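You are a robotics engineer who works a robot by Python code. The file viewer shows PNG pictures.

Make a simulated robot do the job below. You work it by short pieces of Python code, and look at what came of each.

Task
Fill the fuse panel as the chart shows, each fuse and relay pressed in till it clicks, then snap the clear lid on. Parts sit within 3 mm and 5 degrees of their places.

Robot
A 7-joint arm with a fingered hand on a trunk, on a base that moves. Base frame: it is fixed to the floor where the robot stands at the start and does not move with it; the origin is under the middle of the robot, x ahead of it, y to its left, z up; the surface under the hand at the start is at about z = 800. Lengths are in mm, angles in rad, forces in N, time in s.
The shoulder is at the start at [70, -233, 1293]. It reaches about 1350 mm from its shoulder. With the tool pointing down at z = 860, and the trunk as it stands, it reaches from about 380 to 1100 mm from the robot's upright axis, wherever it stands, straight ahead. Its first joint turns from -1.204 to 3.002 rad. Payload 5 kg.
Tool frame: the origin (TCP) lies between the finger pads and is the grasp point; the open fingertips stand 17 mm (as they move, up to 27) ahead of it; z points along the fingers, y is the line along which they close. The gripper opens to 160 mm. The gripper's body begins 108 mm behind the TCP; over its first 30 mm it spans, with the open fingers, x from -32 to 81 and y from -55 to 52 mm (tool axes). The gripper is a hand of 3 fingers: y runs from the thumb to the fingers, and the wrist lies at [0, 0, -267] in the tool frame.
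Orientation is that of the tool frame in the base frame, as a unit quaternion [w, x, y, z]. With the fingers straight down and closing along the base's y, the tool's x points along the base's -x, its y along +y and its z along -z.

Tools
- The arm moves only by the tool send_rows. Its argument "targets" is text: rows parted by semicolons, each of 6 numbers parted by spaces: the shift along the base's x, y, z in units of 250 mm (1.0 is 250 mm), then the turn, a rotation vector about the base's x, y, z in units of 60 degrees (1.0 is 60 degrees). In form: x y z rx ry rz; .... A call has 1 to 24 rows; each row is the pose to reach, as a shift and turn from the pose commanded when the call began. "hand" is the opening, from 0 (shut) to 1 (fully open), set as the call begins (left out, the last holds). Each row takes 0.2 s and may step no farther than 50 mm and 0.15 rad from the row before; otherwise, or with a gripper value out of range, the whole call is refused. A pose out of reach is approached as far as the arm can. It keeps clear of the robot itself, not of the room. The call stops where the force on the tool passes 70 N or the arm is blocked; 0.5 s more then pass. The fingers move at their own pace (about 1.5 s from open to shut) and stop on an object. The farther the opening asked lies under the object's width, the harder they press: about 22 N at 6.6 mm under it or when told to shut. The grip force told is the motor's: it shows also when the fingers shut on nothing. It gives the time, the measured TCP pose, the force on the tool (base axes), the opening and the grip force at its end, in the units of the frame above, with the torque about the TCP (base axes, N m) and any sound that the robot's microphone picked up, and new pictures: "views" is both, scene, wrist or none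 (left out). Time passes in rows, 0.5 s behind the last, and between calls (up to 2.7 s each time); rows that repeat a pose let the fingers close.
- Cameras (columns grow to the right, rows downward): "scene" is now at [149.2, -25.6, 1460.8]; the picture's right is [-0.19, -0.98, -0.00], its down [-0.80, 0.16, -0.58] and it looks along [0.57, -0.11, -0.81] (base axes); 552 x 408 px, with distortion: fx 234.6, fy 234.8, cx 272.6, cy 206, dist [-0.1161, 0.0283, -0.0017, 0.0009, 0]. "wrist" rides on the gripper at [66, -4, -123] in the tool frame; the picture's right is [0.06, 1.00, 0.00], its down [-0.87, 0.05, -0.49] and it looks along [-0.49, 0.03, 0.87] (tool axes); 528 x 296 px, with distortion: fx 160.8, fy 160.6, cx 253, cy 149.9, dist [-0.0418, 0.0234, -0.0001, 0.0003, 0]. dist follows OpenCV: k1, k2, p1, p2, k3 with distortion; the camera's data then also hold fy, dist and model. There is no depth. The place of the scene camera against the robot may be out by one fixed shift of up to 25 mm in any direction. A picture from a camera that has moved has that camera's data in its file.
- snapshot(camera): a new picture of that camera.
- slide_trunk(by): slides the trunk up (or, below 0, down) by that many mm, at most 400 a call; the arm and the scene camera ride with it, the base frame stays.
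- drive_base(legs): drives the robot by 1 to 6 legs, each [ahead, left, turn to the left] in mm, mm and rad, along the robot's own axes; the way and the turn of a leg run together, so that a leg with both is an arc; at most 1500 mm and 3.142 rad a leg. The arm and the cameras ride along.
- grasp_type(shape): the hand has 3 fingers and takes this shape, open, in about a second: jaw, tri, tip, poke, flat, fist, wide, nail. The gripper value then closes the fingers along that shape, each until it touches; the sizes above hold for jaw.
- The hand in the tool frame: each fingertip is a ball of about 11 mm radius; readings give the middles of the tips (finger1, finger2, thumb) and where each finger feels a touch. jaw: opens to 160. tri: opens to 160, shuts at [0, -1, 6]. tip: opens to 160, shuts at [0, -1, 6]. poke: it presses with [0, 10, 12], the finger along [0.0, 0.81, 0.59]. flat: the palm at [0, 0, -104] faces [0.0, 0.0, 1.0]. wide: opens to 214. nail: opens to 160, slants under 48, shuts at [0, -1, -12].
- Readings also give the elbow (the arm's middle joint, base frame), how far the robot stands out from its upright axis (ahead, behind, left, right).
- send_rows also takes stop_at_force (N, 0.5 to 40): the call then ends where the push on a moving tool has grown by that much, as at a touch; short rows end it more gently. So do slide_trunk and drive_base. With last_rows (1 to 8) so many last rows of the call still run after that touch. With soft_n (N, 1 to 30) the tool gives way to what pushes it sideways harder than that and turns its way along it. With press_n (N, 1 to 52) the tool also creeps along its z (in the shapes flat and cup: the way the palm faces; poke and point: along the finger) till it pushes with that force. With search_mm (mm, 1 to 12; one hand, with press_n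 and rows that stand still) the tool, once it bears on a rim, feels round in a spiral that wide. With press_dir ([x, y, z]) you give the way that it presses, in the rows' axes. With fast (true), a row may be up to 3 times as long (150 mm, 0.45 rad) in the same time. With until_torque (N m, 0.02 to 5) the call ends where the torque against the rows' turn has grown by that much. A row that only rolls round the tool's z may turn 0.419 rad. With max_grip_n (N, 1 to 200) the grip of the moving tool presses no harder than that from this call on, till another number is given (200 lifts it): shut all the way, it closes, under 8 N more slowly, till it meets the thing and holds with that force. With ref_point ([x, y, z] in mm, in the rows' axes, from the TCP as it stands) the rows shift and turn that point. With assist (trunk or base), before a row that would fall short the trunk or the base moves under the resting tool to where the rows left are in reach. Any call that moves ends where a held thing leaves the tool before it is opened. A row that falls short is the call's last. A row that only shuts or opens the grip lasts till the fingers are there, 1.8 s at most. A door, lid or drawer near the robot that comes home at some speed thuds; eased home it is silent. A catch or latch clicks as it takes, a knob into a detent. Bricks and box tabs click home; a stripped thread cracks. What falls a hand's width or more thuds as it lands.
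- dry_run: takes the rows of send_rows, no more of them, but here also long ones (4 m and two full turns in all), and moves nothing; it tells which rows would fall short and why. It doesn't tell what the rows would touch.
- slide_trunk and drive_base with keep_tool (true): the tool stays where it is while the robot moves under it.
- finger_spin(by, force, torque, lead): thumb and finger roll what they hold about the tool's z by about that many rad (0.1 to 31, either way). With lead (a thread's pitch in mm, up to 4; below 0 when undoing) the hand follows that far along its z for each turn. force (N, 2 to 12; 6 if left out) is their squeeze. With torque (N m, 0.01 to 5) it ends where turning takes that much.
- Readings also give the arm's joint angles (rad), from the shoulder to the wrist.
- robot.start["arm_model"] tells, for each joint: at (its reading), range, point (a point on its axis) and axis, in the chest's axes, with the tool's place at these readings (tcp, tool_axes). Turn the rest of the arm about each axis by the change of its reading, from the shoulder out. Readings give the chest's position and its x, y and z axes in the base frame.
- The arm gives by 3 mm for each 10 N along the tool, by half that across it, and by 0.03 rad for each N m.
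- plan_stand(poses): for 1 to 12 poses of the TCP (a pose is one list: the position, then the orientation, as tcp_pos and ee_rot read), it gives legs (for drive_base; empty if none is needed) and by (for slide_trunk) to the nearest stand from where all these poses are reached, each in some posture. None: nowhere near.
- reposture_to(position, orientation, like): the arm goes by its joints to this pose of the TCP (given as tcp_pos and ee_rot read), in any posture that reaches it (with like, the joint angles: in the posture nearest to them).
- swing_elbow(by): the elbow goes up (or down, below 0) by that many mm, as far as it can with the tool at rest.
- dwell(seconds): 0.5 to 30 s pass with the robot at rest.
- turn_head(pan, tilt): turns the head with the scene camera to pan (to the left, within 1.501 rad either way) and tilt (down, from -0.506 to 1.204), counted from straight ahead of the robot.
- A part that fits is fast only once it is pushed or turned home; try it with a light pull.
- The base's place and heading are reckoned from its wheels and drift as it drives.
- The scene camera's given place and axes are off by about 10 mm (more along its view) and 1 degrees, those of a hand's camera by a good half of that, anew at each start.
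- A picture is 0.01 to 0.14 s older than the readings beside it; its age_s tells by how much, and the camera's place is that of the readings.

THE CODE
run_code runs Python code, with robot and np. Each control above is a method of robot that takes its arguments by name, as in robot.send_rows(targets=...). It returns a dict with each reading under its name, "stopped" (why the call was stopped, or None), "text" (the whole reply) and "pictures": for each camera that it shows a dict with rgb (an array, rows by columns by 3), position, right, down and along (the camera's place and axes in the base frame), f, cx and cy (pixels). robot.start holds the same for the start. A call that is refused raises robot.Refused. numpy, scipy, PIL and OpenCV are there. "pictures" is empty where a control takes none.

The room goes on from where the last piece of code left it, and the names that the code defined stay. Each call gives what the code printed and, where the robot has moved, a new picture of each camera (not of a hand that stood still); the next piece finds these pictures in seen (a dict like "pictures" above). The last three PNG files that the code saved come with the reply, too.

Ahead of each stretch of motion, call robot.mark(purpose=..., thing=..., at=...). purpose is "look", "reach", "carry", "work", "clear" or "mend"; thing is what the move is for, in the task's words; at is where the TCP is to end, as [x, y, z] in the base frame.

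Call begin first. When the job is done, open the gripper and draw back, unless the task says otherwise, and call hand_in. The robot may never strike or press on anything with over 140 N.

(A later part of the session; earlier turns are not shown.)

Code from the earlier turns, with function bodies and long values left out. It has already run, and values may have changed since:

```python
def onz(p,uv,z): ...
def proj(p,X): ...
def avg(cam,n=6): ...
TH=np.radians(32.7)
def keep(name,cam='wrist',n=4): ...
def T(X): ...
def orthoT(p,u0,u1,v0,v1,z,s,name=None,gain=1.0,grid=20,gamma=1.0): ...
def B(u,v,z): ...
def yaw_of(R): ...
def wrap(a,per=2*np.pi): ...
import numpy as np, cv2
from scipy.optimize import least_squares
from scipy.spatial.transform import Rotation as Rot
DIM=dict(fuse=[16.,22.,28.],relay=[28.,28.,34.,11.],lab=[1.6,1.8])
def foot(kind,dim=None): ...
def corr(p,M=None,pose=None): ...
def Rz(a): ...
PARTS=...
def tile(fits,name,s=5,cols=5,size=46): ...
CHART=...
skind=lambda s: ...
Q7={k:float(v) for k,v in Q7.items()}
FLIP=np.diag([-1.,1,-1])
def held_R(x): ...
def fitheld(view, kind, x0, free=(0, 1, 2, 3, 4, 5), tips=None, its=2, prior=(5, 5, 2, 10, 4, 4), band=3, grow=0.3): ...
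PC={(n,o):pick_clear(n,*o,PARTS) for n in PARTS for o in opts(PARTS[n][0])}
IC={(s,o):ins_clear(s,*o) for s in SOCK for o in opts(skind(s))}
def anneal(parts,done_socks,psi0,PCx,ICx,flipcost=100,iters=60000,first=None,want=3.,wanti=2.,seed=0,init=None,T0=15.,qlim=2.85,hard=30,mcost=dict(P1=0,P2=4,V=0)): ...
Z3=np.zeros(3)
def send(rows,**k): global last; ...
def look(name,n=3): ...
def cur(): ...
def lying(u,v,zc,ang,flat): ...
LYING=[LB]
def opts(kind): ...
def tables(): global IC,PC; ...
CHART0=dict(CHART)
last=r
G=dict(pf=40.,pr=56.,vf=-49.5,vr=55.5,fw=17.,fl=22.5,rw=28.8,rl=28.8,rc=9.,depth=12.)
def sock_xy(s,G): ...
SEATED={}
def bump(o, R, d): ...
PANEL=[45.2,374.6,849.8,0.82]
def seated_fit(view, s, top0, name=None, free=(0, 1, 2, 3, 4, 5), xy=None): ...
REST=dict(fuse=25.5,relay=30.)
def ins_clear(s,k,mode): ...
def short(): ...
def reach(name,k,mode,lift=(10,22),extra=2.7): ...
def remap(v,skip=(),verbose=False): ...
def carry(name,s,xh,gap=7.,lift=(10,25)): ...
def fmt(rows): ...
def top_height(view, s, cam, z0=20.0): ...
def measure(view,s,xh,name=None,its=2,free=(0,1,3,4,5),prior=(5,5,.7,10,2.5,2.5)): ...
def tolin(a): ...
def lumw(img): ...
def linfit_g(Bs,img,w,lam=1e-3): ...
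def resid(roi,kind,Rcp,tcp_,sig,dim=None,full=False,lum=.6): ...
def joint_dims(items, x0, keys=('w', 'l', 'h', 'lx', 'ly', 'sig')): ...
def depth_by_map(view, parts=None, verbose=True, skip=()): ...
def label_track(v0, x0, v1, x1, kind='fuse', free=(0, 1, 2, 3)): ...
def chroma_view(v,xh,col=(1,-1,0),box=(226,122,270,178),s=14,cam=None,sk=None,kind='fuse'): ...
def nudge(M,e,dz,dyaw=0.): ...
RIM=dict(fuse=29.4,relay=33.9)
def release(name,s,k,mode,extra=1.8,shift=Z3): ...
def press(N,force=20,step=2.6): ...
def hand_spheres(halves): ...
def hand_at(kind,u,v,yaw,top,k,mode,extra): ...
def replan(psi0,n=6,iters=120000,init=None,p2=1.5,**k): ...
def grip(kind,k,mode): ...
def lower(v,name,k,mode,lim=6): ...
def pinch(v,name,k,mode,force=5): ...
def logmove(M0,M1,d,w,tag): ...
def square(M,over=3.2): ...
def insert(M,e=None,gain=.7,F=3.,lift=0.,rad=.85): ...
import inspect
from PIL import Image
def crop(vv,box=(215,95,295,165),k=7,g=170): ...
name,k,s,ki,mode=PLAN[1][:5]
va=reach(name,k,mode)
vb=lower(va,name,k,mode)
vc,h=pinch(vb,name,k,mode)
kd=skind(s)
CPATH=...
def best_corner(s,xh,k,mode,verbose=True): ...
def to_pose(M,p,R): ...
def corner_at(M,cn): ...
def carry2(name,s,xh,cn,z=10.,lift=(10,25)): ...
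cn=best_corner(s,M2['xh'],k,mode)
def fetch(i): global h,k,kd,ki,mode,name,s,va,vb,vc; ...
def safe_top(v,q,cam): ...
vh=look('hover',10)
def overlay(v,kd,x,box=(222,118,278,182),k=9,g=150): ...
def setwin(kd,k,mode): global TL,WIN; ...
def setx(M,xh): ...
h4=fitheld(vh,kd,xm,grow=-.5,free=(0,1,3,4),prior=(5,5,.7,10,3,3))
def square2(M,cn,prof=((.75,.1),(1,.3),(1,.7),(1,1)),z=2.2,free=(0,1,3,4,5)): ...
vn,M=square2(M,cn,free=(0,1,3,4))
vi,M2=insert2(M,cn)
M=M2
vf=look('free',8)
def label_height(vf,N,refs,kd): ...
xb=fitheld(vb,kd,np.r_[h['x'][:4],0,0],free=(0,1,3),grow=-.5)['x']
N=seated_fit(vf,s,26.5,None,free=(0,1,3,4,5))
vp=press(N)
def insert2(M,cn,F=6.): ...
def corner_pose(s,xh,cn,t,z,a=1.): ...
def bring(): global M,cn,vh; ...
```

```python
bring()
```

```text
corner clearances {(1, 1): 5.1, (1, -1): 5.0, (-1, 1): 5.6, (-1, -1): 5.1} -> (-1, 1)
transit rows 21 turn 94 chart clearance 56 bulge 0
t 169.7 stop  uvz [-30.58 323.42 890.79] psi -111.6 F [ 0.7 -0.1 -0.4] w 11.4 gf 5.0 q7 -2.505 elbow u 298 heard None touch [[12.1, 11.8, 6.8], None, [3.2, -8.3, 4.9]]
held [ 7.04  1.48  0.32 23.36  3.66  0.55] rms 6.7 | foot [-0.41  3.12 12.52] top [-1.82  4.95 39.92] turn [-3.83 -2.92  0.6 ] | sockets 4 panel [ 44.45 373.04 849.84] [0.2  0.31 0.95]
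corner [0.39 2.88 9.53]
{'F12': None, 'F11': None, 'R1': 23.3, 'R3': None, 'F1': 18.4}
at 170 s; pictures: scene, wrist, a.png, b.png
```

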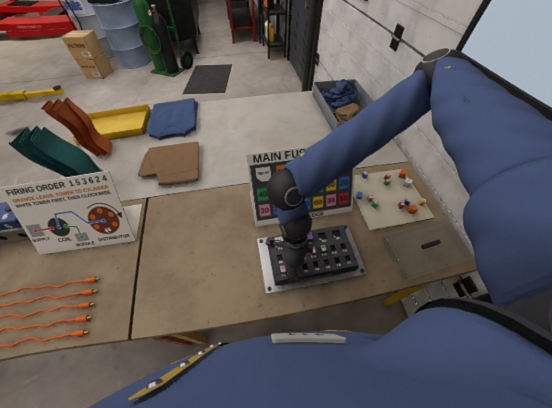

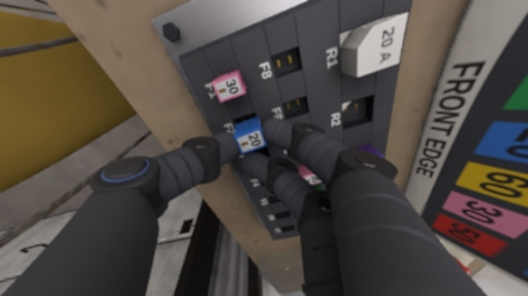

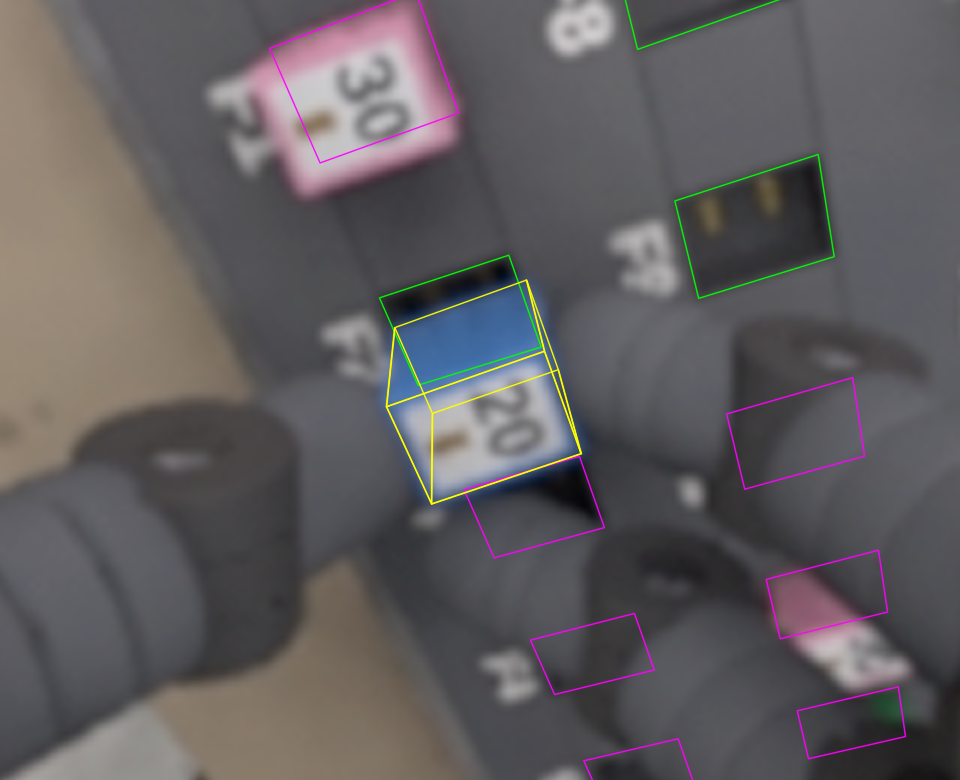

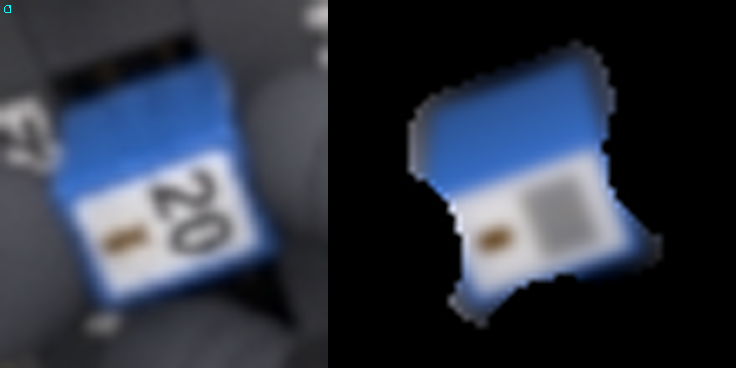

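```python
vn,M=square2(M,cn)
```

```text
t 171.0 stop  uvz [-31.01 319.59 884.83] psi -111.9 F [0.3 0.6 0.2] w 11.4 gf 5.6 q7 -2.438 elbow u 264 heard None touch [[12.2, 10.9, 6.3], None, [4.2, -7.7, 4.7]]
held [ 7.04  1.48  0.32 23.53  3.81  0.44] rms 6.6 | foot [ 1.51 -1.51  5.62] top [-1.6   0.71 32.85] turn [-4.66 -6.49  0.31] | sockets 4 panel [ 44.18 373.3  850.25] [0.09 0.43 0.92]
   square asked [-0.23 -3.62 -6.58] [-0.65 -3.1  -0.51] miss [ 0.35 -0.64 -0.08] [ 0.03 -0.45  0.17]
  corner at [-1.77 -1.77  2.01] want [-1.2 -1. ]
at 171 s; pictures: scene, wrist, a.png
```

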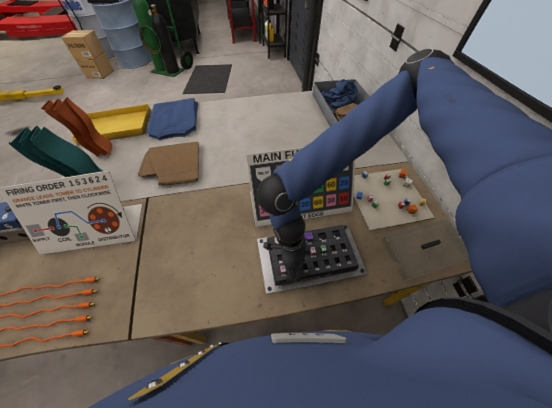

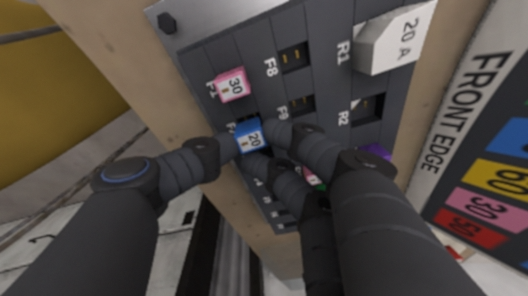

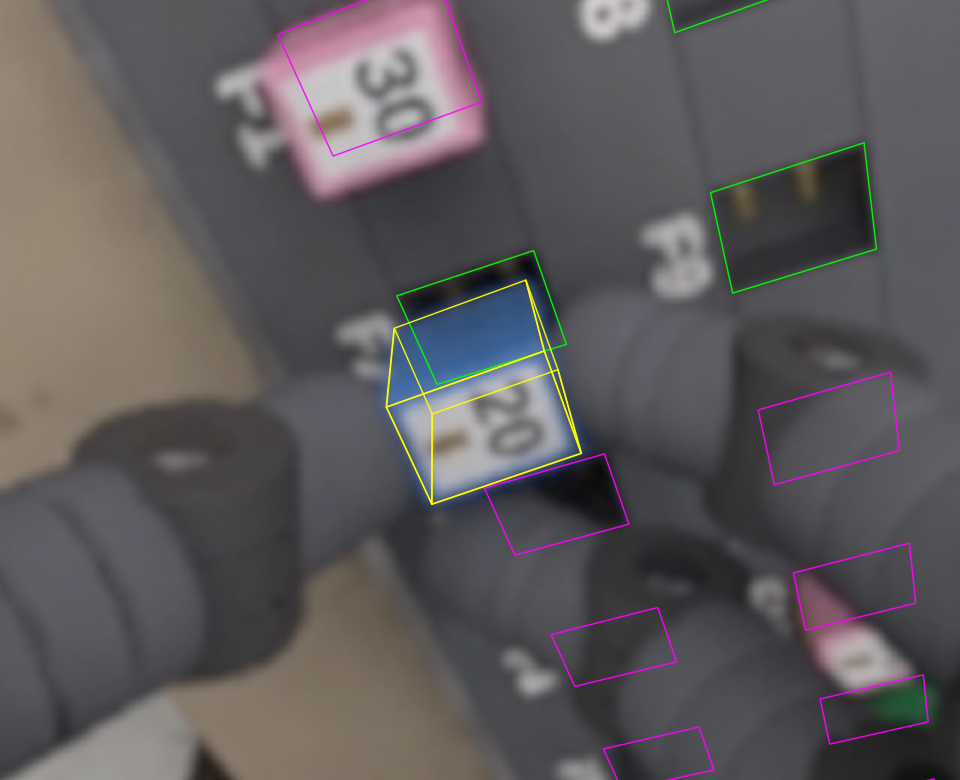

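```python
def feed():
    global vi,M2,M,vf,N
    M0=M;vi,M2=insert2(M,cn)
    y,e=label_track(vn,M0['xh'],vi,M2['xh'],kind=kd);print('label in hand',y[:4],'was',M0['xh'][:4],e)
    fz=last['force'][2]
    if M2['top'][2]>REST[kd]+1.2 or M2['xh'][0]<M0['xh'][0]-1.5 or np.abs(M2['top'][:2]).max()>2.4 or fz>4.5: print('NOT SURE IT IS IN');return
    M=M2;e=-(M['ptool']+M['Rtool']@np.r_[grip(kd,k,mode)[0][:2],M['xh'][2]]-np.r_[sock_xy(s,G),0])[:2]*.6
    vf,N=release(name,s,k,mode,shift=M['Rpan']@np.r_[e,0] if np.linalg.norm(e)>.5 else Z3)
    label_height(vf,N,[(vc,h['x']),(vn,M0['xh'])],kd)
feed()
```

```text
t 173.1 stop  uvz [-28.87 319.34 876.48] psi -112.9 F [-0.5 -0.3  1. ] w 11.5 gf 5.0 q7 -2.515 elbow u 317 heard None touch [[12.4, 12.1, 5.9], None, [4.3, -9.1, 5.0]]
held [ 6.91  1.3   0.32 23.31  3.81  0.44] rms 6.6 | foot [-0.62 -0.28 -0.73] top [-0.47 -0.3  26.77] turn [ 0.05  0.31 -0.34] | sockets 3 panel [ 45.09 373.9  849.92] [0.35 0.16 0.88]
   insert asked [ 1.67 -0.26 -8.85] [ 4.66  6.49 -0.31] miss [-0.53 -0.65  1.74] [ 0.05  0.31 -0.12]
label in hand [ 7.14  1.32 -0.09 23.43] was [ 7.04  1.48  0.32 23.53] 2.46
NOT SURE IT IS IN
at 173 s; pictures: scene, wrist, a.png
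```

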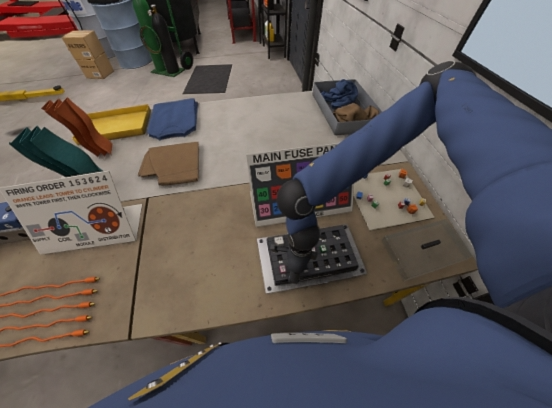

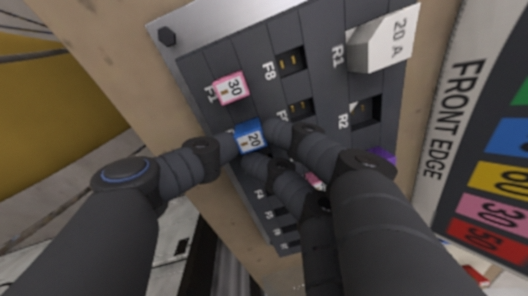

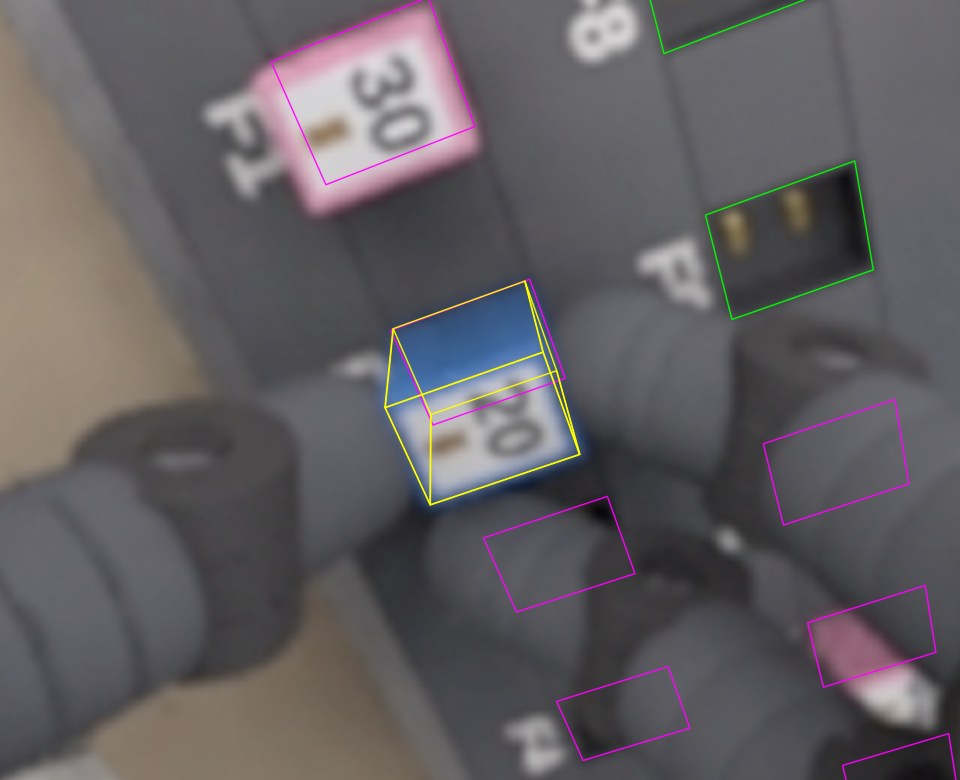

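```python
M=M2;M['ptool'][2]-=.8
vf,N=release(name,s,k,mode)
label_height(vf,N,[(vc,h['x'])],kd)
```

```text
t 175.1 stop  uvz [-28.59 319.17 896.61] psi -112.8 F [0.7 0.4 0.2] w 20.7 gf 0.1 q7 -2.48 elbow u 315 heard None touch None
F2 top at [-0.22 -0.67 25.45] sd [0.07 0.07 0.  ] turn [-0.38 -0.42 -1.52] rms 6.3 tool [ 5.27 -4.66 46.06]
  by the label [-1.31 -0.44 27.71] 3.86
at 175 s; pictures: scene, wrist, b.png
```

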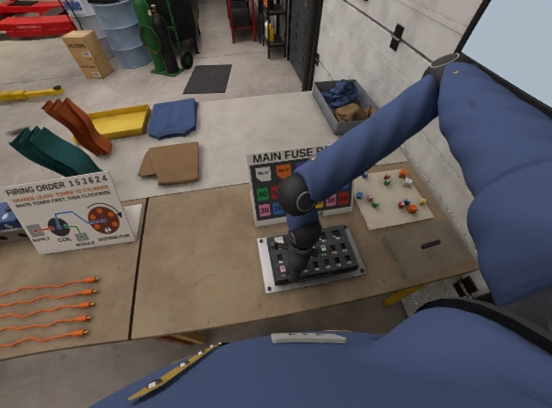

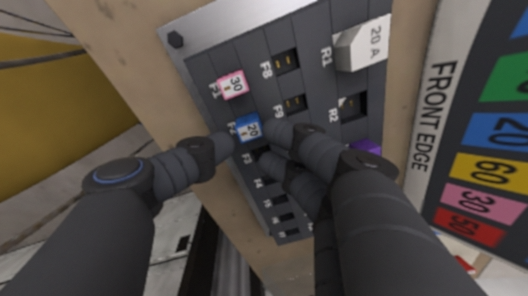

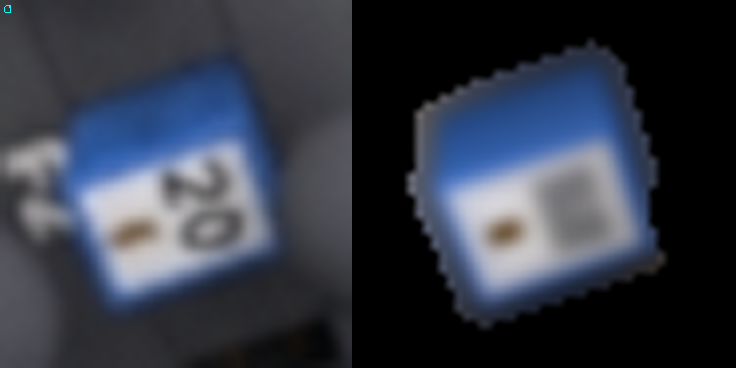

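```python
HEARD={'F12':'snap','F11':'snap','R1':'snap','R3':'snap','F1':'snap'}
def home(nxt=None):
    global vp
    vp=press(N);HEARD[N['s']]=last.get('heard')
    if nxt is not None and last.get('heard')=='snap': fetch(nxt)
home(4)
```

```text
t 178.2 stop stopped in row 12: the force on the tool changed b uvz [-33.55 329.79 884.9 ] psi -112.8 F [-0.7 -0.6  4. ] w 0.0 gf 4.9 q7 -2.536 elbow u 318 heard snap touch [None, None, [-1.3, -4.0, 13.1]]
  tool over panel 34.7 heard snap tips [[15.2, 6.1, 5.6], [-15.4, 6.0, 4.9], [-0.2, -7.5, 3.9]]
('g3', 0, 'F3', 0, 'P1', 167, 248, 9, 9)
transit rows 21 turn -80 chart clearance 37 bulge 0
t 183.8 stop  uvz [494.89 655.93 865.1 ] psi 167.1 F [ 0.5  0.  -0.5] w 22.2 gf 0.0 q7 -2.608 elbow u 531 heard None touch None
map shift [-0.11 -0.1 ] {'b2': [-0.4, 0.8, 2.4], 'g3': [-0.2, -0.2, -0.6], 'r2': [0.1, 0.9, -1.4], 'O2': [0.0, 0.0, 0.5], 'r1': [0.0, -1.1, -1.7]}
  by the map: ['g2', 'b2', 'g3', 'r2', 'O2', 'r1', 'b4', 'O1'] camera off [ 1.2  -3.4  -1.25] sd z 0.26 worst px 0.6 tool over fuse tops 26.23
g3 seen at [494.74 663.67 -81.15] rms 3.6 move [ -1.88   0.29 -25.43] turn [ 0.34 -0.15 -0.63]
t 185.3 stop  uvz [493.05 656.69 838.16] psi 166.9 F [-0.2  0.1  0.5] w 22.2 gf 0.0 q7 -2.602 elbow u 530 heard None touch None
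  by the map: ['g2', 'b2', 'g3', 'O2', 'r1', 'b4'] camera off [ 0.77 -2.52 -0.72] sd z 0.19 worst px 1.06 tool over fuse tops 0.23
before the pinch off by [-1.01  0.34 -0.83 -0.04] rms 4.3
t 186.6 stop  uvz [492.9  656.11 838.38] psi 166.9 F [-0.3  0.3  0.5] w 13.8 gf 5.1 q7 -2.602 elbow u 527 heard None touch [[11.2, 12.1, 6.2], None, [3.9, -8.5, 4.3]]
held [ 6.5   0.94 -0.03 23.58  0.73  0.16] rms 4.3 tips [[14.2, 20.5, 6.4], [-15.0, 8.0, 5.5], [0.4, -19.3, 4.0]]
at 187 s; pictures: scene, wrist, b.png
```

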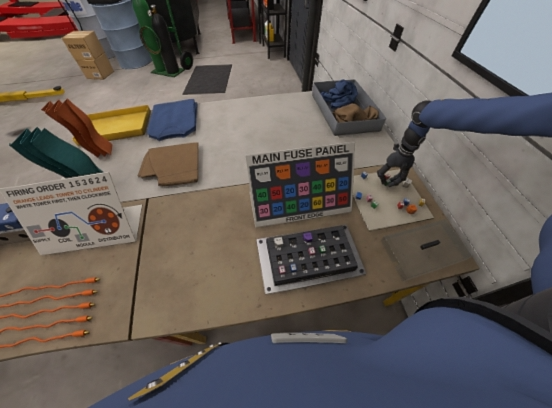

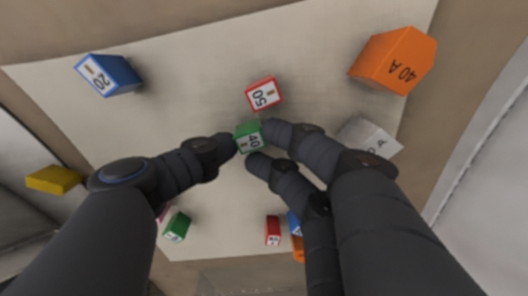

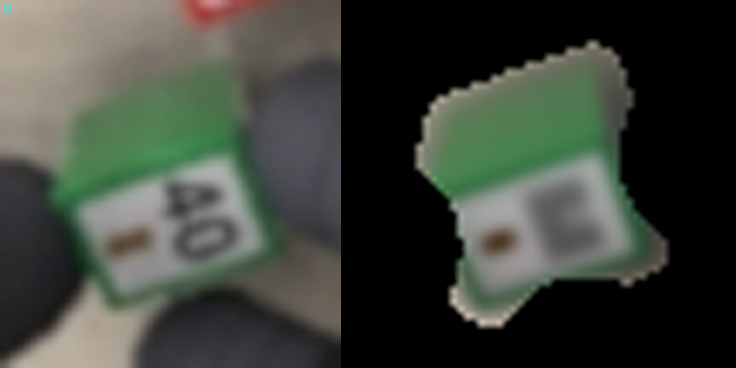

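```python
PANEL[:]=[45.3,373.6,850.1,.88]
def bring2():
    global vn,M
    bring();c=corner_at(M,cn)
    if M['hh']['rms']>8 or np.abs(c[:2]).max()>6 or c[2]<5 or np.abs(M['xh'][:2]-h['x'][:2]).max()>2 or abs(M['xh'][3]-h['x'][3])>6: print('CHECK');return
    vn,M=square2(M,cn,free=(0,1,3,4,5) if mode=='P1' else (0,1,3))
bring2()
```

```text
corner clearances {(1, 1): 5.2, (1, -1): 5.1, (-1, 1): 5.7, (-1, -1): 5.7} -> (-1, 1)
transit rows 21 turn 81 chart clearance 47 bulge 0
t 188.7 stop stopped in row 8: the held thing left the tool; th uvz [379.24 580.17 912.6 ] psi -174.5 F [-0.5 -0.2  0.7] w 4.5 gf 0.0 q7 -2.66 elbow u 554 heard None touch None
Traceback (most recent call last):
  File "code118", line 4, in bring2
    bring();c=corner_at(M,cn)
    ~~~~~^^
  File "code112", line 18, in bring
    vh=carry2(name,s,xh,cn)
  File "code99", line 37, in carry2
    go(p1,Rpan@R,Q7[s],zc=912 if skind(s)=='fuse' else 916,lift=lift)
    ~~^^^^^^^^^^^^^^^^^^^^^^^^^^^^^^^^^^^^^^^^^^^^^^^^^^^^^^^^^^^^^^^
  File "code61", line 19, in go
    if r['stopped']: raise RuntimeError(r['stopped'])
                     ^^^^^^^^^^^^^^^^^^^^^^^^^^^^^^^^
RuntimeError: stopped in row 8: the held thing left the tool; the commanded pose is now the measured one
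at 189 s; pictures: scene, wrist
```

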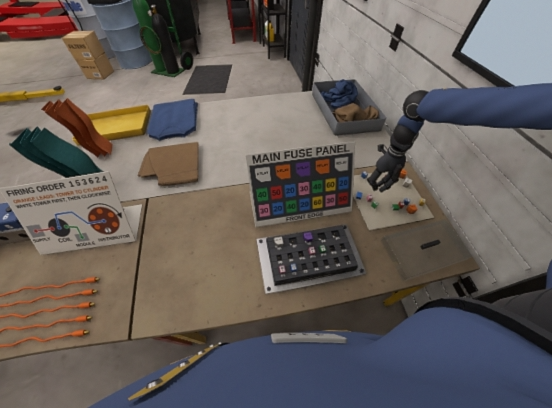

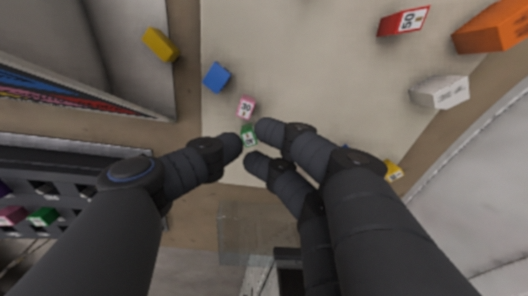

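```python
print(last['text'])
vd=look('drop',6)
Image.fromarray(crop(vd,(120,0,528,230),3,220)).save('a.png')
sc=avg('scene',8) if False else None
ims=[robot.snapshot(camera='scene') for _ in range(8)]
sp=[(q['pictures']['scene'] if 'pictures' in q else q) for q in ims];S=dict(sp[0]);S['rgb']=np.mean([q['rgb'] for q in sp],0)
Image.fromarray(crop(S,(330,140,470,270),8,230)).save('b.png')
print(PARTS)
```

```text
t: 188.7
tcp_pos: [693.1, -5.7, 912.6]
ee_rot: [0.007, 0.945, 0.327, -0.009]
force: [-0.4, 0.3, 0.7]
ft_torque: [0.05, 0.05, -0.01]
gripper_width: 4.5
finger_force: 0.0
shape: tip
fingertips: [[14.9, 14.1, 6.4], [-14.6, 7.5, 5.5], [0.9, -15.3, 4.0]]
joint angles: [1.621, 1.14, -2.084, 1.719, -1.126, -0.049, -2.66]
elbow: [510.0, -330.9, 1473.7]
joints allow a turn about the tool's z of: [5.76, -0.349]
trunk travel left (down, up): [-867.0, 73.0]
robot x, y, heading: [-169.8, 93.9, 0.584]
stands out: [759.0, 280.0, 280.0, 831.0]
chest position: [-160.5, 88.2, 1478.0]
chest axes: [[0.8338, 0.5521, -0.0037], [-0.5521, 0.8338, 0.0063], [0.0066, -0.0032, 1.0]]
head pan, tilt: [-0.195, 0.946]
stopped in row 8: the held thing left the tool; the commanded pose is now the measured one
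{'g2': ['fuse', np.float64(382.6814617875257), np.float64(552.0626469801321), np.float64(-150.7239754037418)], 'p1': ['fuse', np.float64(373.40345728481736), np.float64(589.6193567565929), np.float64(-11.70142575668245)], 'b2': ['fuse', np.float64(404.14724106948347), np.float64(724.037249460438), np.float64(-160.7474716527537)], 'g3': ['fuse', np.float64(494.73593159911525), np.float64(663.6667016307838), np.float64(-81.1465542811365)], 'r2': ['fuse', np.float64(510.00583183274625), np.float64(694.0878301909117), np.float64(106.00596507758564)], 'W2': ['relay', np.float64(591.7965202990016), np.float64(640.8681301363843), np.float64(47.773356662002485)], 'O2': ['relay', np.float64(597.0308255507316), np.float64(700.0432142462475), np.float64(148.82306472643862)], 'r1': ['fuse', np.float64(499.316574831539), np.float64(529.6445741978548), np.float64(-14.234533285961152)], 'b4': ['fuse', np.float64(533.0426187576545), np.float64(542.5126006321536), np.float64(57.943142732996044)], 'O1': ['relay', np.float64(536.0115322541761), np.float64(498.75510604575425), np.float64(-3.0876141928822873)], 'y2': ['fuse', np.float64(607.1035085842177), np.float64(527.5401966501367), np.float64(145.22308289985602)]}
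at 189 s; pictures: a.png, b.png
```

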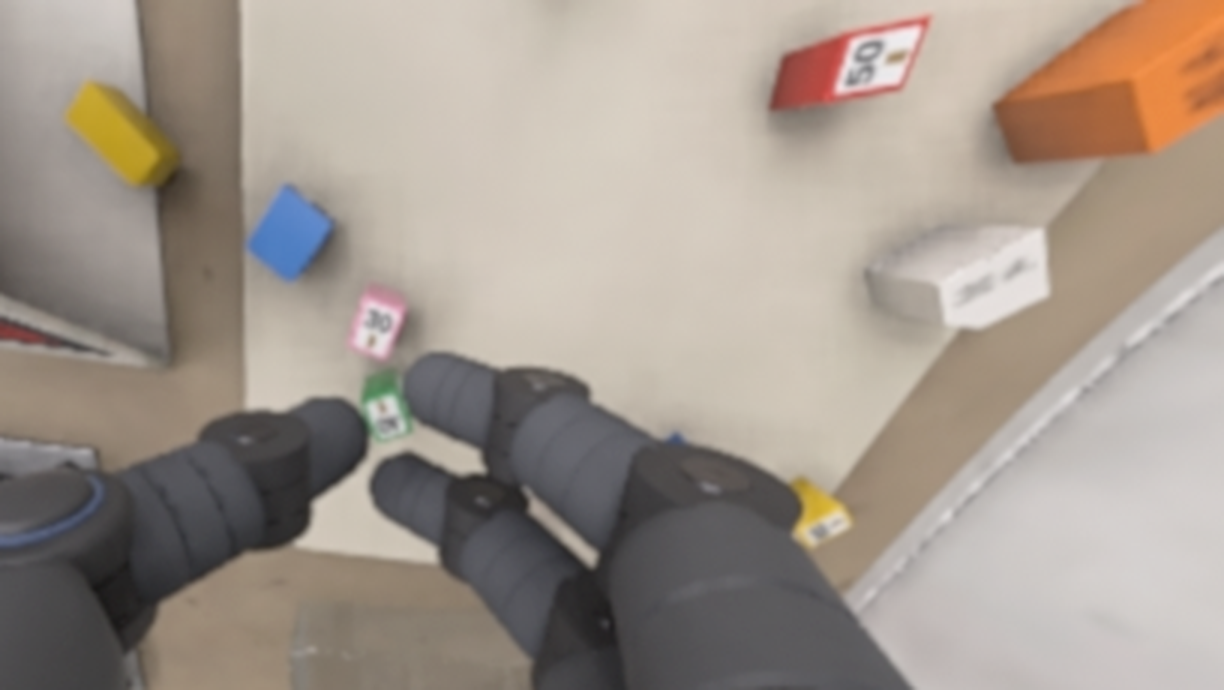

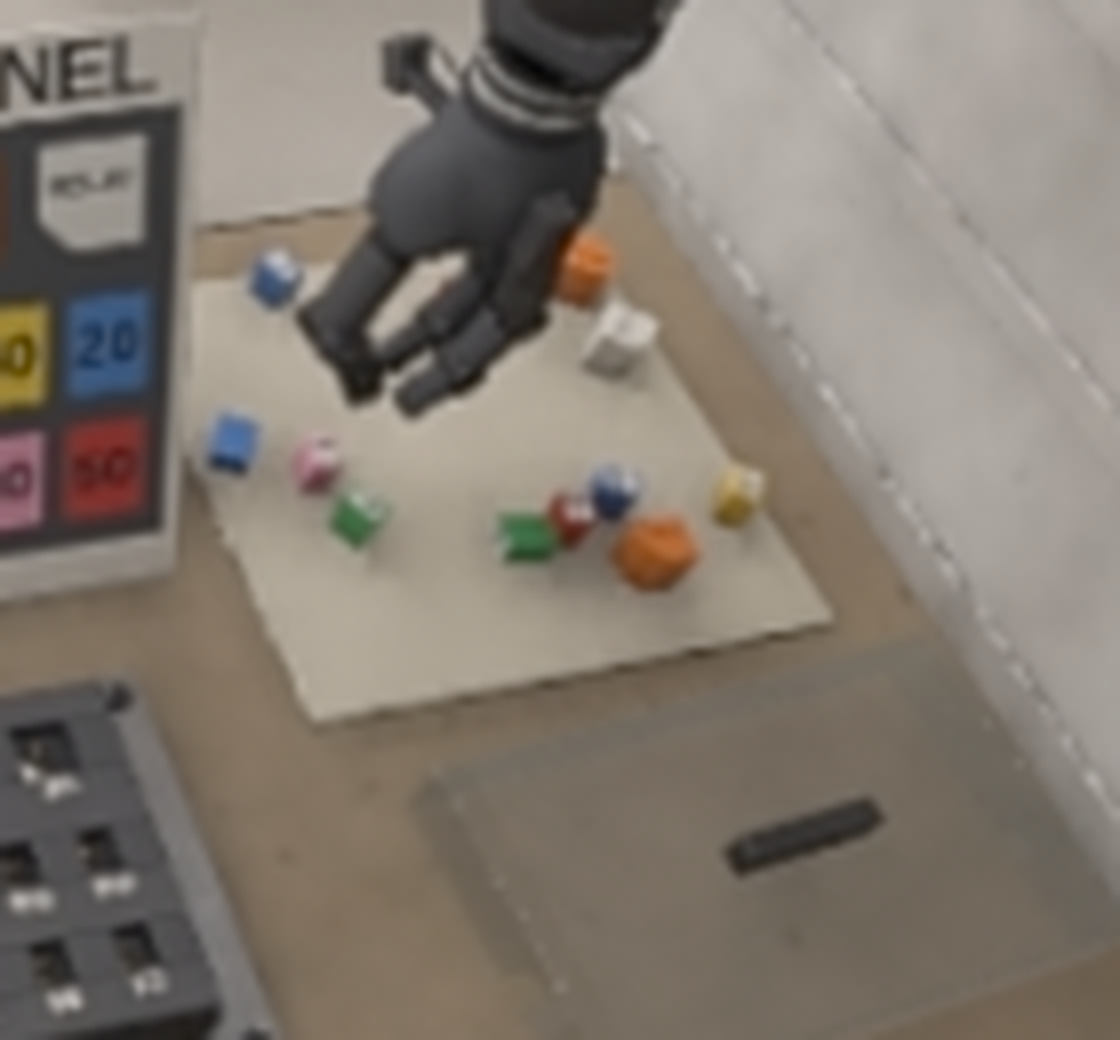

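```python
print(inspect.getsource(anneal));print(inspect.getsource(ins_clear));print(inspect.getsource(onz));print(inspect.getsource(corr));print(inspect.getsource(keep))
print(CHART,CHART0)
for n in PARTS:
    print(n,np.round(PARTS[n][1:],1),proj(S,B(*PARTS[n][1:3],823)[None])[0].round(1))
```

```text
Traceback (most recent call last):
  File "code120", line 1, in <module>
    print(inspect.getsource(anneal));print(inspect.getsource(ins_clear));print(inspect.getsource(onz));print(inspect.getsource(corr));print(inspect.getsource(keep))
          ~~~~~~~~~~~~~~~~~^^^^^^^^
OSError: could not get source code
at 189 s; pictures: none, as the robot has not moved
```

```python
print(CHART,CHART0)
for n in PARTS:
    print(n,np.round(PARTS[n][1:],1),proj(S,B(*PARTS[n][1:3],823)[None])[0].round(1))
```

```text
{'F1': 'p', 'F2': 'b', 'F3': 'g', 'F4': 'b', 'F5': 'y', 'F6': 'p', 'F7': 'r', 'F8': 'g', 'F9': 'r', 'F10': 'b', 'F11': 'p', 'F12': 'g', 'F13': '-', 'F14': '-', 'R1': 'W', 'R2': 'O', 'R3': 'V', 'R4': 'O', 'R5': 'W'} {'F1': 'p', 'F2': 'b', 'F3': 'g', 'F4': 'b', 'F5': 'y', 'F6': 'p', 'F7': 'r', 'F8': 'g', 'F9': 'r', 'F10': 'b', 'F11': 'p', 'F12': 'g', 'F13': 'y', 'F14': 'b', 'R1': 'W', 'R2': 'O', 'R3': 'V', 'R4': 'O', 'R5': 'W'}
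g2 [ 382.7  552.1 -150.7] [371.8 206.9]
p1 [373.4 589.6 -11.7] [366.4 200.4]
b2 [ 404.1  724.  -160.7] [361.  177.4]
g3 [494.7 663.7 -81.1] [383.5 184.3]
r2 [510.  694.1 106. ] [383.5 179.2]
W2 [591.8 640.9  47.8] [403.6 185.2]
O2 [597.  700.  148.8] [398.7 176. ]
r1 [499.3 529.6 -14.2] [397.6 206.9]
b4 [533.  542.5  57.9] [402.8 203.5]
O1 [536.  498.8  -3.1] [408.2 211.3]
y2 [607.1 527.5 145.2] [418.6 203.7]
at 189 s; pictures: none, as the robot has not moved
```

```python
S['f32']=S['rgb'].astype(np.float32)
Sx=dict(S)
# shift the scene camera so that the standing parts land on their mapped places
img=S['f32'];obs={'g2':(330+358/8,140+517/8),'p1':(330+318/8,140+462/8),'b2':(330+275/8,140+277/8),'W2':(330+620/8,140+338/8),'b4':(330+613/8,140+490/8),'O1':(330+655/8,140+552/8),'y2':(330+738/8,140+495/8)}
X=np.array([B(*PARTS[n][1:3],823) for n in obs]);U=np.array(list(obs.values()))-.5
def f(d):
    q=dict(S);q['position']=np.array(S['position'])+d;return np.r_[(proj(q,X)-U).ravel(),d/30]
sol=least_squares(f,np.zeros(3));Sx['position']=np.array(S['position'])+sol.x;print(sol.x,sol.fun.round(1))
im=orthoT(Sx,420,600,460,600,816,6,None,1.15,20)
for n in ('r1','b4','O1'):
    P=PARTS[n];F,H=foot(P[0]);q=F@Rz(np.radians(P[3]))[:2,:2].T+P[1:3]
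    for z in (808,838):
        Xq=np.array([B(*a,z) for a in q]);o=Sx['position'];Xq=o+(Xq-o)*((816-o[2])/(Xq[:,2]-o[2]))[:,None];t=np.array([T(a) for a in Xq])
        cv2.polylines(im,[np.c_[(t[:,0]-420)*6,(600-t[:,1])*6].astype(np.int32)],True,(255,255,255),1)
Image.fromarray(im).save('a.png')
```

```text
(parts, done_socks, psi0, PCx, ICx, flipcost=100, iters=60000, first=None, want=3.0, wanti=2.0, seed=0, init=None, T0=15.0, qlim=2.85, hard=30, mcost={'P1': 0, 'P2': 4, 'V': 0})
[ -4.29   5.73 -19.05] [ 0.4 -0.2 -0.   0.2 -0.4  0.3 -0.4  0.5 -0.1 -0.2  0.1 -0.   0.2 -0.6 -0.1  0.2 -0.6]
at 189 s; pictures: a.png
```

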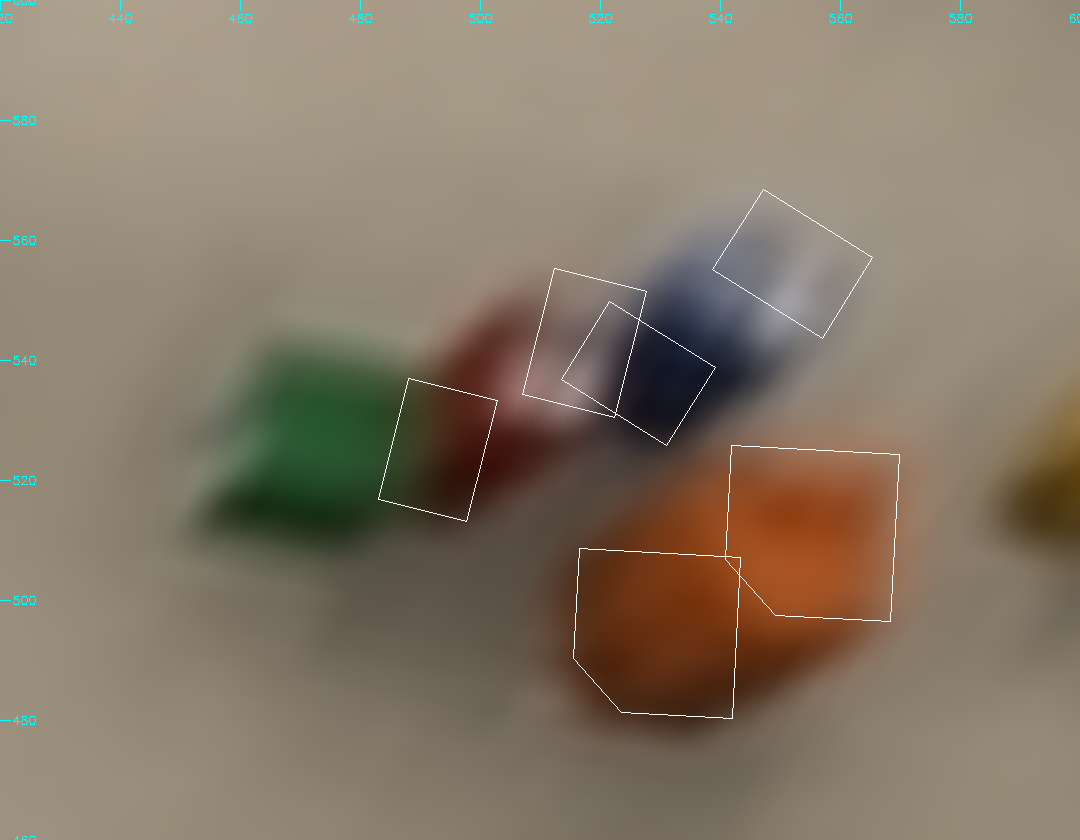

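```python
Rl,tl_=lying(471,527,815.5,172,True);LG=dict(R=Rl,t=tl_,c=B(471,527,815.5));LYING.append(LG);PARTS.pop('g3',None)
print(len(LYING));tables()
for q in ('F3','F8','F13','F14','F5','F4','F10'):
    print(q,{o:round(min(IC[q,o].values()),1) for o in opts('fuse')})
for n in PARTS: print(n,{o:round(min(PC[n,o].values()),1) for o in opts('fuse')})
psi0=wrap(yaw_of(cur()[1])-TH)%(2*np.pi)
res={}
for res_s in ('F3','F8'):
    CHART['F3']=CHART['F8']='g';CHART[res_s]='-';print('reserve',res_s);res[res_s]=replan(psi0,n=4,iters=80000,p2=2.5)
```

```text
2
F3 {(0, 'P1'): -6.9, (0, 'P2'): -6.7, (1, 'P1'): -0.8, (1, 'P2'): -0.6, (2, 'P1'): -6.9, (2, 'P2'): -6.7, (3, 'P1'): -0.5, (3, 'P2'): -0.6}
F8 {(0, 'P1'): -6.9, (0, 'P2'): 3.1, (1, 'P1'): 0.1, (1, 'P2'): -0.6, (2, 'P1'): 2.2, (2, 'P2'): -6.7, (3, 'P1'): -0.8, (3, 'P2'): -0.6}
F13 {(0, 'P1'): -6.9, (0, 'P2'): -6.7, (1, 'P1'): -0.5, (1, 'P2'): -0.6, (2, 'P1'): -6.9, (2, 'P2'): -6.7, (3, 'P1'): -0.8, (3, 'P2'): -0.6}
F14 {(0, 'P1'): 2.5, (0, 'P2'): -6.7, (1, 'P1'): -0.5, (1, 'P2'): -0.6, (2, 'P1'): -6.9, (2, 'P2'): 2.2, (3, 'P1'): -0.8, (3, 'P2'): 0.2}
F5 {(0, 'P1'): -6.9, (0, 'P2'): -6.7, (1, 'P1'): -0.8, (1, 'P2'): -0.6, (2, 'P1'): -6.9, (2, 'P2'): -6.7, (3, 'P1'): -0.5, (3, 'P2'): -0.6}
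F4 {(0, 'P1'): -6.9, (0, 'P2'): -6.7, (1, 'P1'): -0.8, (1, 'P2'): -0.6, (2, 'P1'): -6.9, (2, 'P2'): -6.7, (3, 'P1'): -0.5, (3, 'P2'): -0.6}
F10 {(0, 'P1'): -6.9, (0, 'P2'): -6.7, (1, 'P1'): -0.5, (1, 'P2'): -0.6, (2, 'P1'): -6.9, (2, 'P2'): -6.7, (3, 'P1'): -0.8, (3, 'P2'): -0.6}
g2 {(0, 'P1'): -9.0, (0, 'P2'): -5.5, (1, 'P1'): 15.9, (1, 'P2'): -10.4, (2, 'P1'): -9.6, (2, 'P2'): -6.1, (3, 'P1'): -6.0, (3, 'P2'): 14.9}
p1 {(0, 'P1'): -2.1, (0, 'P2'): -8.2, (1, 'P1'): 5.8, (1, 'P2'): -3.4, (2, 'P1'): -1.9, (2, 'P2'): -9.0, (3, 'P1'): -10.4, (3, 'P2'): 7.9}
b2 {(0, 'P1'): 59.1, (0, 'P2'): 39.7, (1, 'P1'): 40.6, (1, 'P2'): 45.3, (2, 'P1'): 39.8, (2, 'P2'): 42.0, (3, 'P1'): 40.0, (3, 'P2'): 52.9}
r2 {(0, 'P1'): 16.9, (0, 'P2'): 26.5, (1, 'P1'): 52.6, (1, 'P2'): 20.0, (2, 'P1'): 16.3, (2, 'P2'): 26.0, (3, 'P1'): 34.1, (3, 'P2'): 33.3}
W2 {(0, 'P1'): -8.8, (0, 'P2'): 26.3, (1, 'P1'): 10.6, (1, 'P2'): 7.0, (2, 'P1'): 18.2, (2, 'P2'): 11.5, (3, 'P1'): 14.3, (3, 'P2'): -1.5}
O2 {(0, 'P1'): 11.5, (0, 'P2'): 0.4, (1, 'P1'): -6.1, (1, 'P2'): 29.4, (2, 'P1'): 7.8, (2, 'P2'): 4.0, (3, 'P1'): 27.0, (3, 'P2'): 8.2}
r1 {(0, 'P1'): -10.4, (0, 'P2'): -5.0, (1, 'P1'): -6.6, (1, 'P2'): -5.0, (2, 'P1'): -5.0, (2, 'P2'): -10.4, (3, 'P1'): -7.4, (3, 'P2'): -4.0}
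b4 {(0, 'P1'): 1.6, (0, 'P2'): -10.4, (1, 'P1'): -4.6, (1, 'P2'): -9.1, (2, 'P1'): -10.4, (2, 'P2'): 5.1, (3, 'P1'): -1.8, (3, 'P2'): -9.0}
O1 {(0, 'P1'): -4.8, (0, 'P2'): -9.5, (1, 'P1'): -5.4, (1, 'P2'): 10.1, (2, 'P1'): -7.1, (2, 'P2'): -7.1, (3, 'P1'): 5.6, (3, 'P2'): -5.3}
y2 {(0, 'P1'): 7.8, (0, 'P2'): 31.1, (1, 'P1'): 28.9, (1, 'P2'): 17.4, (2, 'P1'): 17.8, (2, 'P2'): 30.6, (3, 'P1'): 28.8, (3, 'P2'): 6.8}
reserve F3
[21.7, 21.7, 21.7, 21.7]
('O1', 3, 'R2', 3, 'P1', 158, 161, 9, 9)
('W2', 2, 'R5', 2, 'P1', 118, 71, 9, 9)
('p1', 1, 'F6', 1, 'P1', -37, -26, 5.8, 9)
('b2', 2, 'F10', 2, 'P1', -93, 68, 9, 9)
('r2', 0, 'F9', 0, 'P2', 38, -68, 9, 9)
('y2', 2, 'F5', 2, 'P1', -147, 68, 9, 9)
('O2', 1, 'R4', 1, 'P1', 129, -19, 9, 9)
('g2', 2, 'F8', 2, 'P1', -83, 68, 9, 9)
('b4', 2, 'F4', 2, 'P1', 126, 68, 2.3, 9)
('r1', 2, 'F7', 2, 'P2', 98, 112, 3.2, 9)
reserve F8
[31.2, 31.2, 31.2, 31.2]
('O1', 3, 'R2', 3, 'P1', 158, 161, 9, 9)
('W2', 2, 'R5', 2, 'P1', 118, 71, 9, 9)
('O2', 1, 'R4', 1, 'P1', 129, -19, 9, 9)
('p1', 1, 'F6', 1, 'P1', -37, -26, 5.8, 9)
('b2', 2, 'F10', 2, 'P1', -93, 68, 9, 9)
('r2', 0, 'F9', 0, 'P2', 38, -68, 9, 9)
('y2', 2, 'F5', 2, 'P1', -147, 68, 9, 9)
('b4', 2, 'F4', 2, 'P1', 126, 68, 2.3, 9)
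('g2', 3, 'F3', 3, 'P1', 4, 154, 9, -0.5)
('r1', 2, 'F7', 2, 'P2', 98, 112, 3.2, 9)
at 189 s; pictures: none, as the robot has not moved
```

```python
CHART['F3']='g';CHART['F8']='-'
for n in ('g2','p1','r1','b4'):
    for o in opts('fuse'): print(n,o,{m:round(d,1) for m,d in PC[n,o].items() if d<4})
for o in opts('fuse'): print('F3',o,{m:round(d,1) for m,d in IC['F3',o].items() if d<4})
print({n:round(Q7[n],2) for n in list(PARTS)+['F3','F4','F7','F8']},psi0,last['joint angles'])
P_=replan(psi0,n=4,iters=80000,p2=2.5,first=['g2'])
```

```text
g2 (0, 'P1') {'p1': -9.0}
g2 (0, 'P2') {'p1': -5.5}
g2 (1, 'P1') {}
g2 (1, 'P2') {'p1': -10.4}
g2 (2, 'P1') {'p1': -9.6}
g2 (2, 'P2') {'p1': -6.1}
g2 (3, 'P1') {'p1': -6.0}
g2 (3, 'P2') {}
p1 (0, 'P1') {'g2': -2.1}
p1 (0, 'P2') {'g2': -8.2, 'fixed': -3.0}
p1 (1, 'P1') {}
p1 (1, 'P2') {'g2': -3.4}
p1 (2, 'P1') {'g2': -1.9, 'fixed': 3.6}
p1 (2, 'P2') {'g2': -9.0}
p1 (3, 'P1') {'g2': -10.4}
p1 (3, 'P2') {}
r1 (0, 'P1') {'b4': -10.4, 'O1': -1.4, 'fixed': 2.9}
r1 (0, 'P2') {'fixed': -5.0}
r1 (1, 'P1') {'O1': -6.6, 'fixed': -5.0}
r1 (1, 'P2') {'b4': -2.5, 'O1': 3.3, 'fixed': -5.0}
r1 (2, 'P1') {'fixed': -5.0}
r1 (2, 'P2') {'b4': 1.7, 'O1': -10.4, 'fixed': 3.2}
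r1 (3, 'P1') {'O1': -7.4, 'fixed': -4.0}
r1 (3, 'P2') {'b4': -3.9, 'O1': 3.0, 'fixed': -4.0}
b4 (0, 'P1') {'O1': 1.6}
b4 (0, 'P2') {'r1': -10.4, 'O1': -1.8}
b4 (1, 'P1') {'r1': -4.6, 'O1': 1.9}
b4 (1, 'P2') {'O1': -9.1}
b4 (2, 'P1') {'r1': 2.3, 'O1': -10.4}
b4 (2, 'P2') {}
b4 (3, 'P1') {'r1': -1.8, 'O1': 1.7}
b4 (3, 'P2') {'r1': 3.8, 'O1': -9.0}
F3 (0, 'P1') {'F10': 2.2, 'F4': -6.9}
F3 (0, 'P2') {'F2': -6.7, 'F10': 2.2}
F3 (1, 'P1') {'F2': -0.5, 'F10': -0.8, 'F4': 0.1}
F3 (1, 'P2') {'F2': -0.6, 'F4': 0.2}
F3 (2, 'P1') {'F2': -6.9, 'F10': 3.0}
F3 (2, 'P2') {'F10': 3.1, 'F4': -6.7}
F3 (3, 'P1') {'F2': 0.1, 'F4': -0.5}
F3 (3, 'P2') {'F2': 0.2, 'F10': -0.6, 'F4': -0.6}
{'g2': 0.48, 'p1': 0.48, 'b2': 0.33, 'r2': 0.16, 'W2': 0.04, 'O2': -0.02, 'r1': 0.26, 'b4': 0.2, 'O1': 0.2, 'y2': 0.06, 'F3': 1.58, 'F4': 1.47, 'F7': 1.11, 'F8': 1.67} 3.237219781947002 [1.621, 1.14, -2.084, 1.719, -1.126, -0.049, -2.66]
[np.float64(34.1), np.float64(34.1), np.float64(34.1), np.float64(34.1)]
('g2', 3, 'F3', 3, 'P2', 55, 206, 9, 0.2)
('b4', 2, 'F4', 2, 'P2', 170, 112, 9, 9)
('W2', 2, 'R5', 2, 'P1', 118, 71, 9, 9)
('O2', 1, 'R2', 1, 'P1', 129, -19, 9, 9)
('b2', 2, 'F10', 2, 'P1', -93, 68, 9, 9)
('r2', 0, 'F9', 0, 'P2', 38, -68, 9, 9)
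('y2', 2, 'F5', 2, 'P2', -103, 112, 9, 9)
('O1', 3, 'R4', 3, 'P1', 158, 161, 9, 9)
('p1', 2, 'F6', 2, 'P2', 101, 112, 9, 9)
('r1', 2, 'F7', 2, 'P2', 98, 112, 3.2, 9)
at 189 s; pictures: none, as the robot has not moved
```

```python
for kk,mm in ((1,'P1'),(3,'P2')):
    setwin('fuse',kk,mm);best_corner('F3',grip('fuse',kk,mm)[0]+[0,0,-.6,0,2.5,0],kk,mm)
g2save=PARTS.pop('g2');SEATED['F3']=17.5;tables()
P_=replan(np.radians(-26),n=6,iters=80000,p2=3.)
PARTS['g2']=g2save;del SEATED['F3']
```

```text
corner clearances {(1, 1): 1.3, (1, -1): 1.3, (-1, 1): -2.1, (-1, -1): -1.8} -> (1, -1)
corner clearances {(1, 1): 1.0, (1, -1): 0.9, (-1, 1): -2.0, (-1, -1): -2.2} -> (1, 1)
[29.1, 29.1, 29.1, 29.1, 29.1, 29.1]
('b2', 2, 'F10', 2, 'P1', -93, 68, 9, 9)
('O1', 3, 'R2', 3, 'P1', 158, 161, 9, 9)
('b4', 2, 'F4', 2, 'P2', 170, 112, 9, 9)
('W2', 2, 'R5', 2, 'P1', 118, 71, 9, 9)
('O2', 1, 'R4', 1, 'P1', 129, -19, 9, 9)
('r2', 0, 'F9', 0, 'P2', 38, -68, 9, 9)
('y2', 2, 'F5', 2, 'P2', -103, 112, 9, 9)
('p1', 2, 'F6', 2, 'P2', 101, 112, 9, 9)
('r1', 2, 'F7', 2, 'P2', 98, 112, 3.2, 9)
at 189 s; pictures: none, as the robot has not moved
```

```python
PLAN=[('g2',1,'F3',1,'P1')]+list(P_)
def fetch(i,lift=(10,22)):
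    global name,k,s,ki,mode,kd,va,vb,vc,h
    name,k,s,ki,mode=PLAN[i][:5];kd=skind(s);print(PLAN[i])
    va=reach(name,k,mode,lift=lift);remap(va)
    vb=lower(va,name,k,mode)
    vc,h=pinch(vb,name,k,mode)
    tile({'a':h},'b.png',8,1)
fetch(0,lift=())
Image.fromarray(crop(va,(264,60,528,260),4,220)).save('a.png')
```

```text
('g2', 1, 'F3', 1, 'P1')
transit rows 5 turn -2 chart clearance 55 bulge 0
t 190.1 stop  uvz [382.9  544.26 865.12] psi -176.5 F [0.1 0.2 0.3] w 16.6 gf 0.2 q7 -2.644 elbow u 565 heard None touch None
  by the map: ['p1', 'y2', 'g2'] camera off [ 2.54 -1.85 -0.79] sd z 0.62 worst px 0.19 tool over fuse tops 27.23
g2 seen at [ 381.8   551.89 -150.94] rms 4.0 move [ -0.57   0.16 -26.43] turn [-0.17 -0.25 -0.25]
t 191.7 stop  uvz [382.65 544.3  838.37] psi -177.0 F [0.9 0.1 0.7] w 16.6 gf 0.0 q7 -2.642 elbow u 564 heard None touch None
before the pinch off by [ 0.22 -0.64 -0.55 -0.12] rms 4.7
t 193.0 stop  uvz [382.93 544.39 838.79] psi -177.0 F [-0.3 -0.1  0.5] w 8.2 gf 5.0 q7 -2.642 elbow u 564 heard None touch [[10.7, 8.6, 6.3], None, [5.2, -7.2, 5.1]]
held [  7.47   0.19   0.25 -61.61   2.79  -1.8 ] rms 4.7 tips [[15.2, 15.9, 5.4], [-15.4, 7.5, 5.6], [-0.5, -16.5, 4.0]]
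at 193 s; pictures: scene, wrist, b.png, a.png
```

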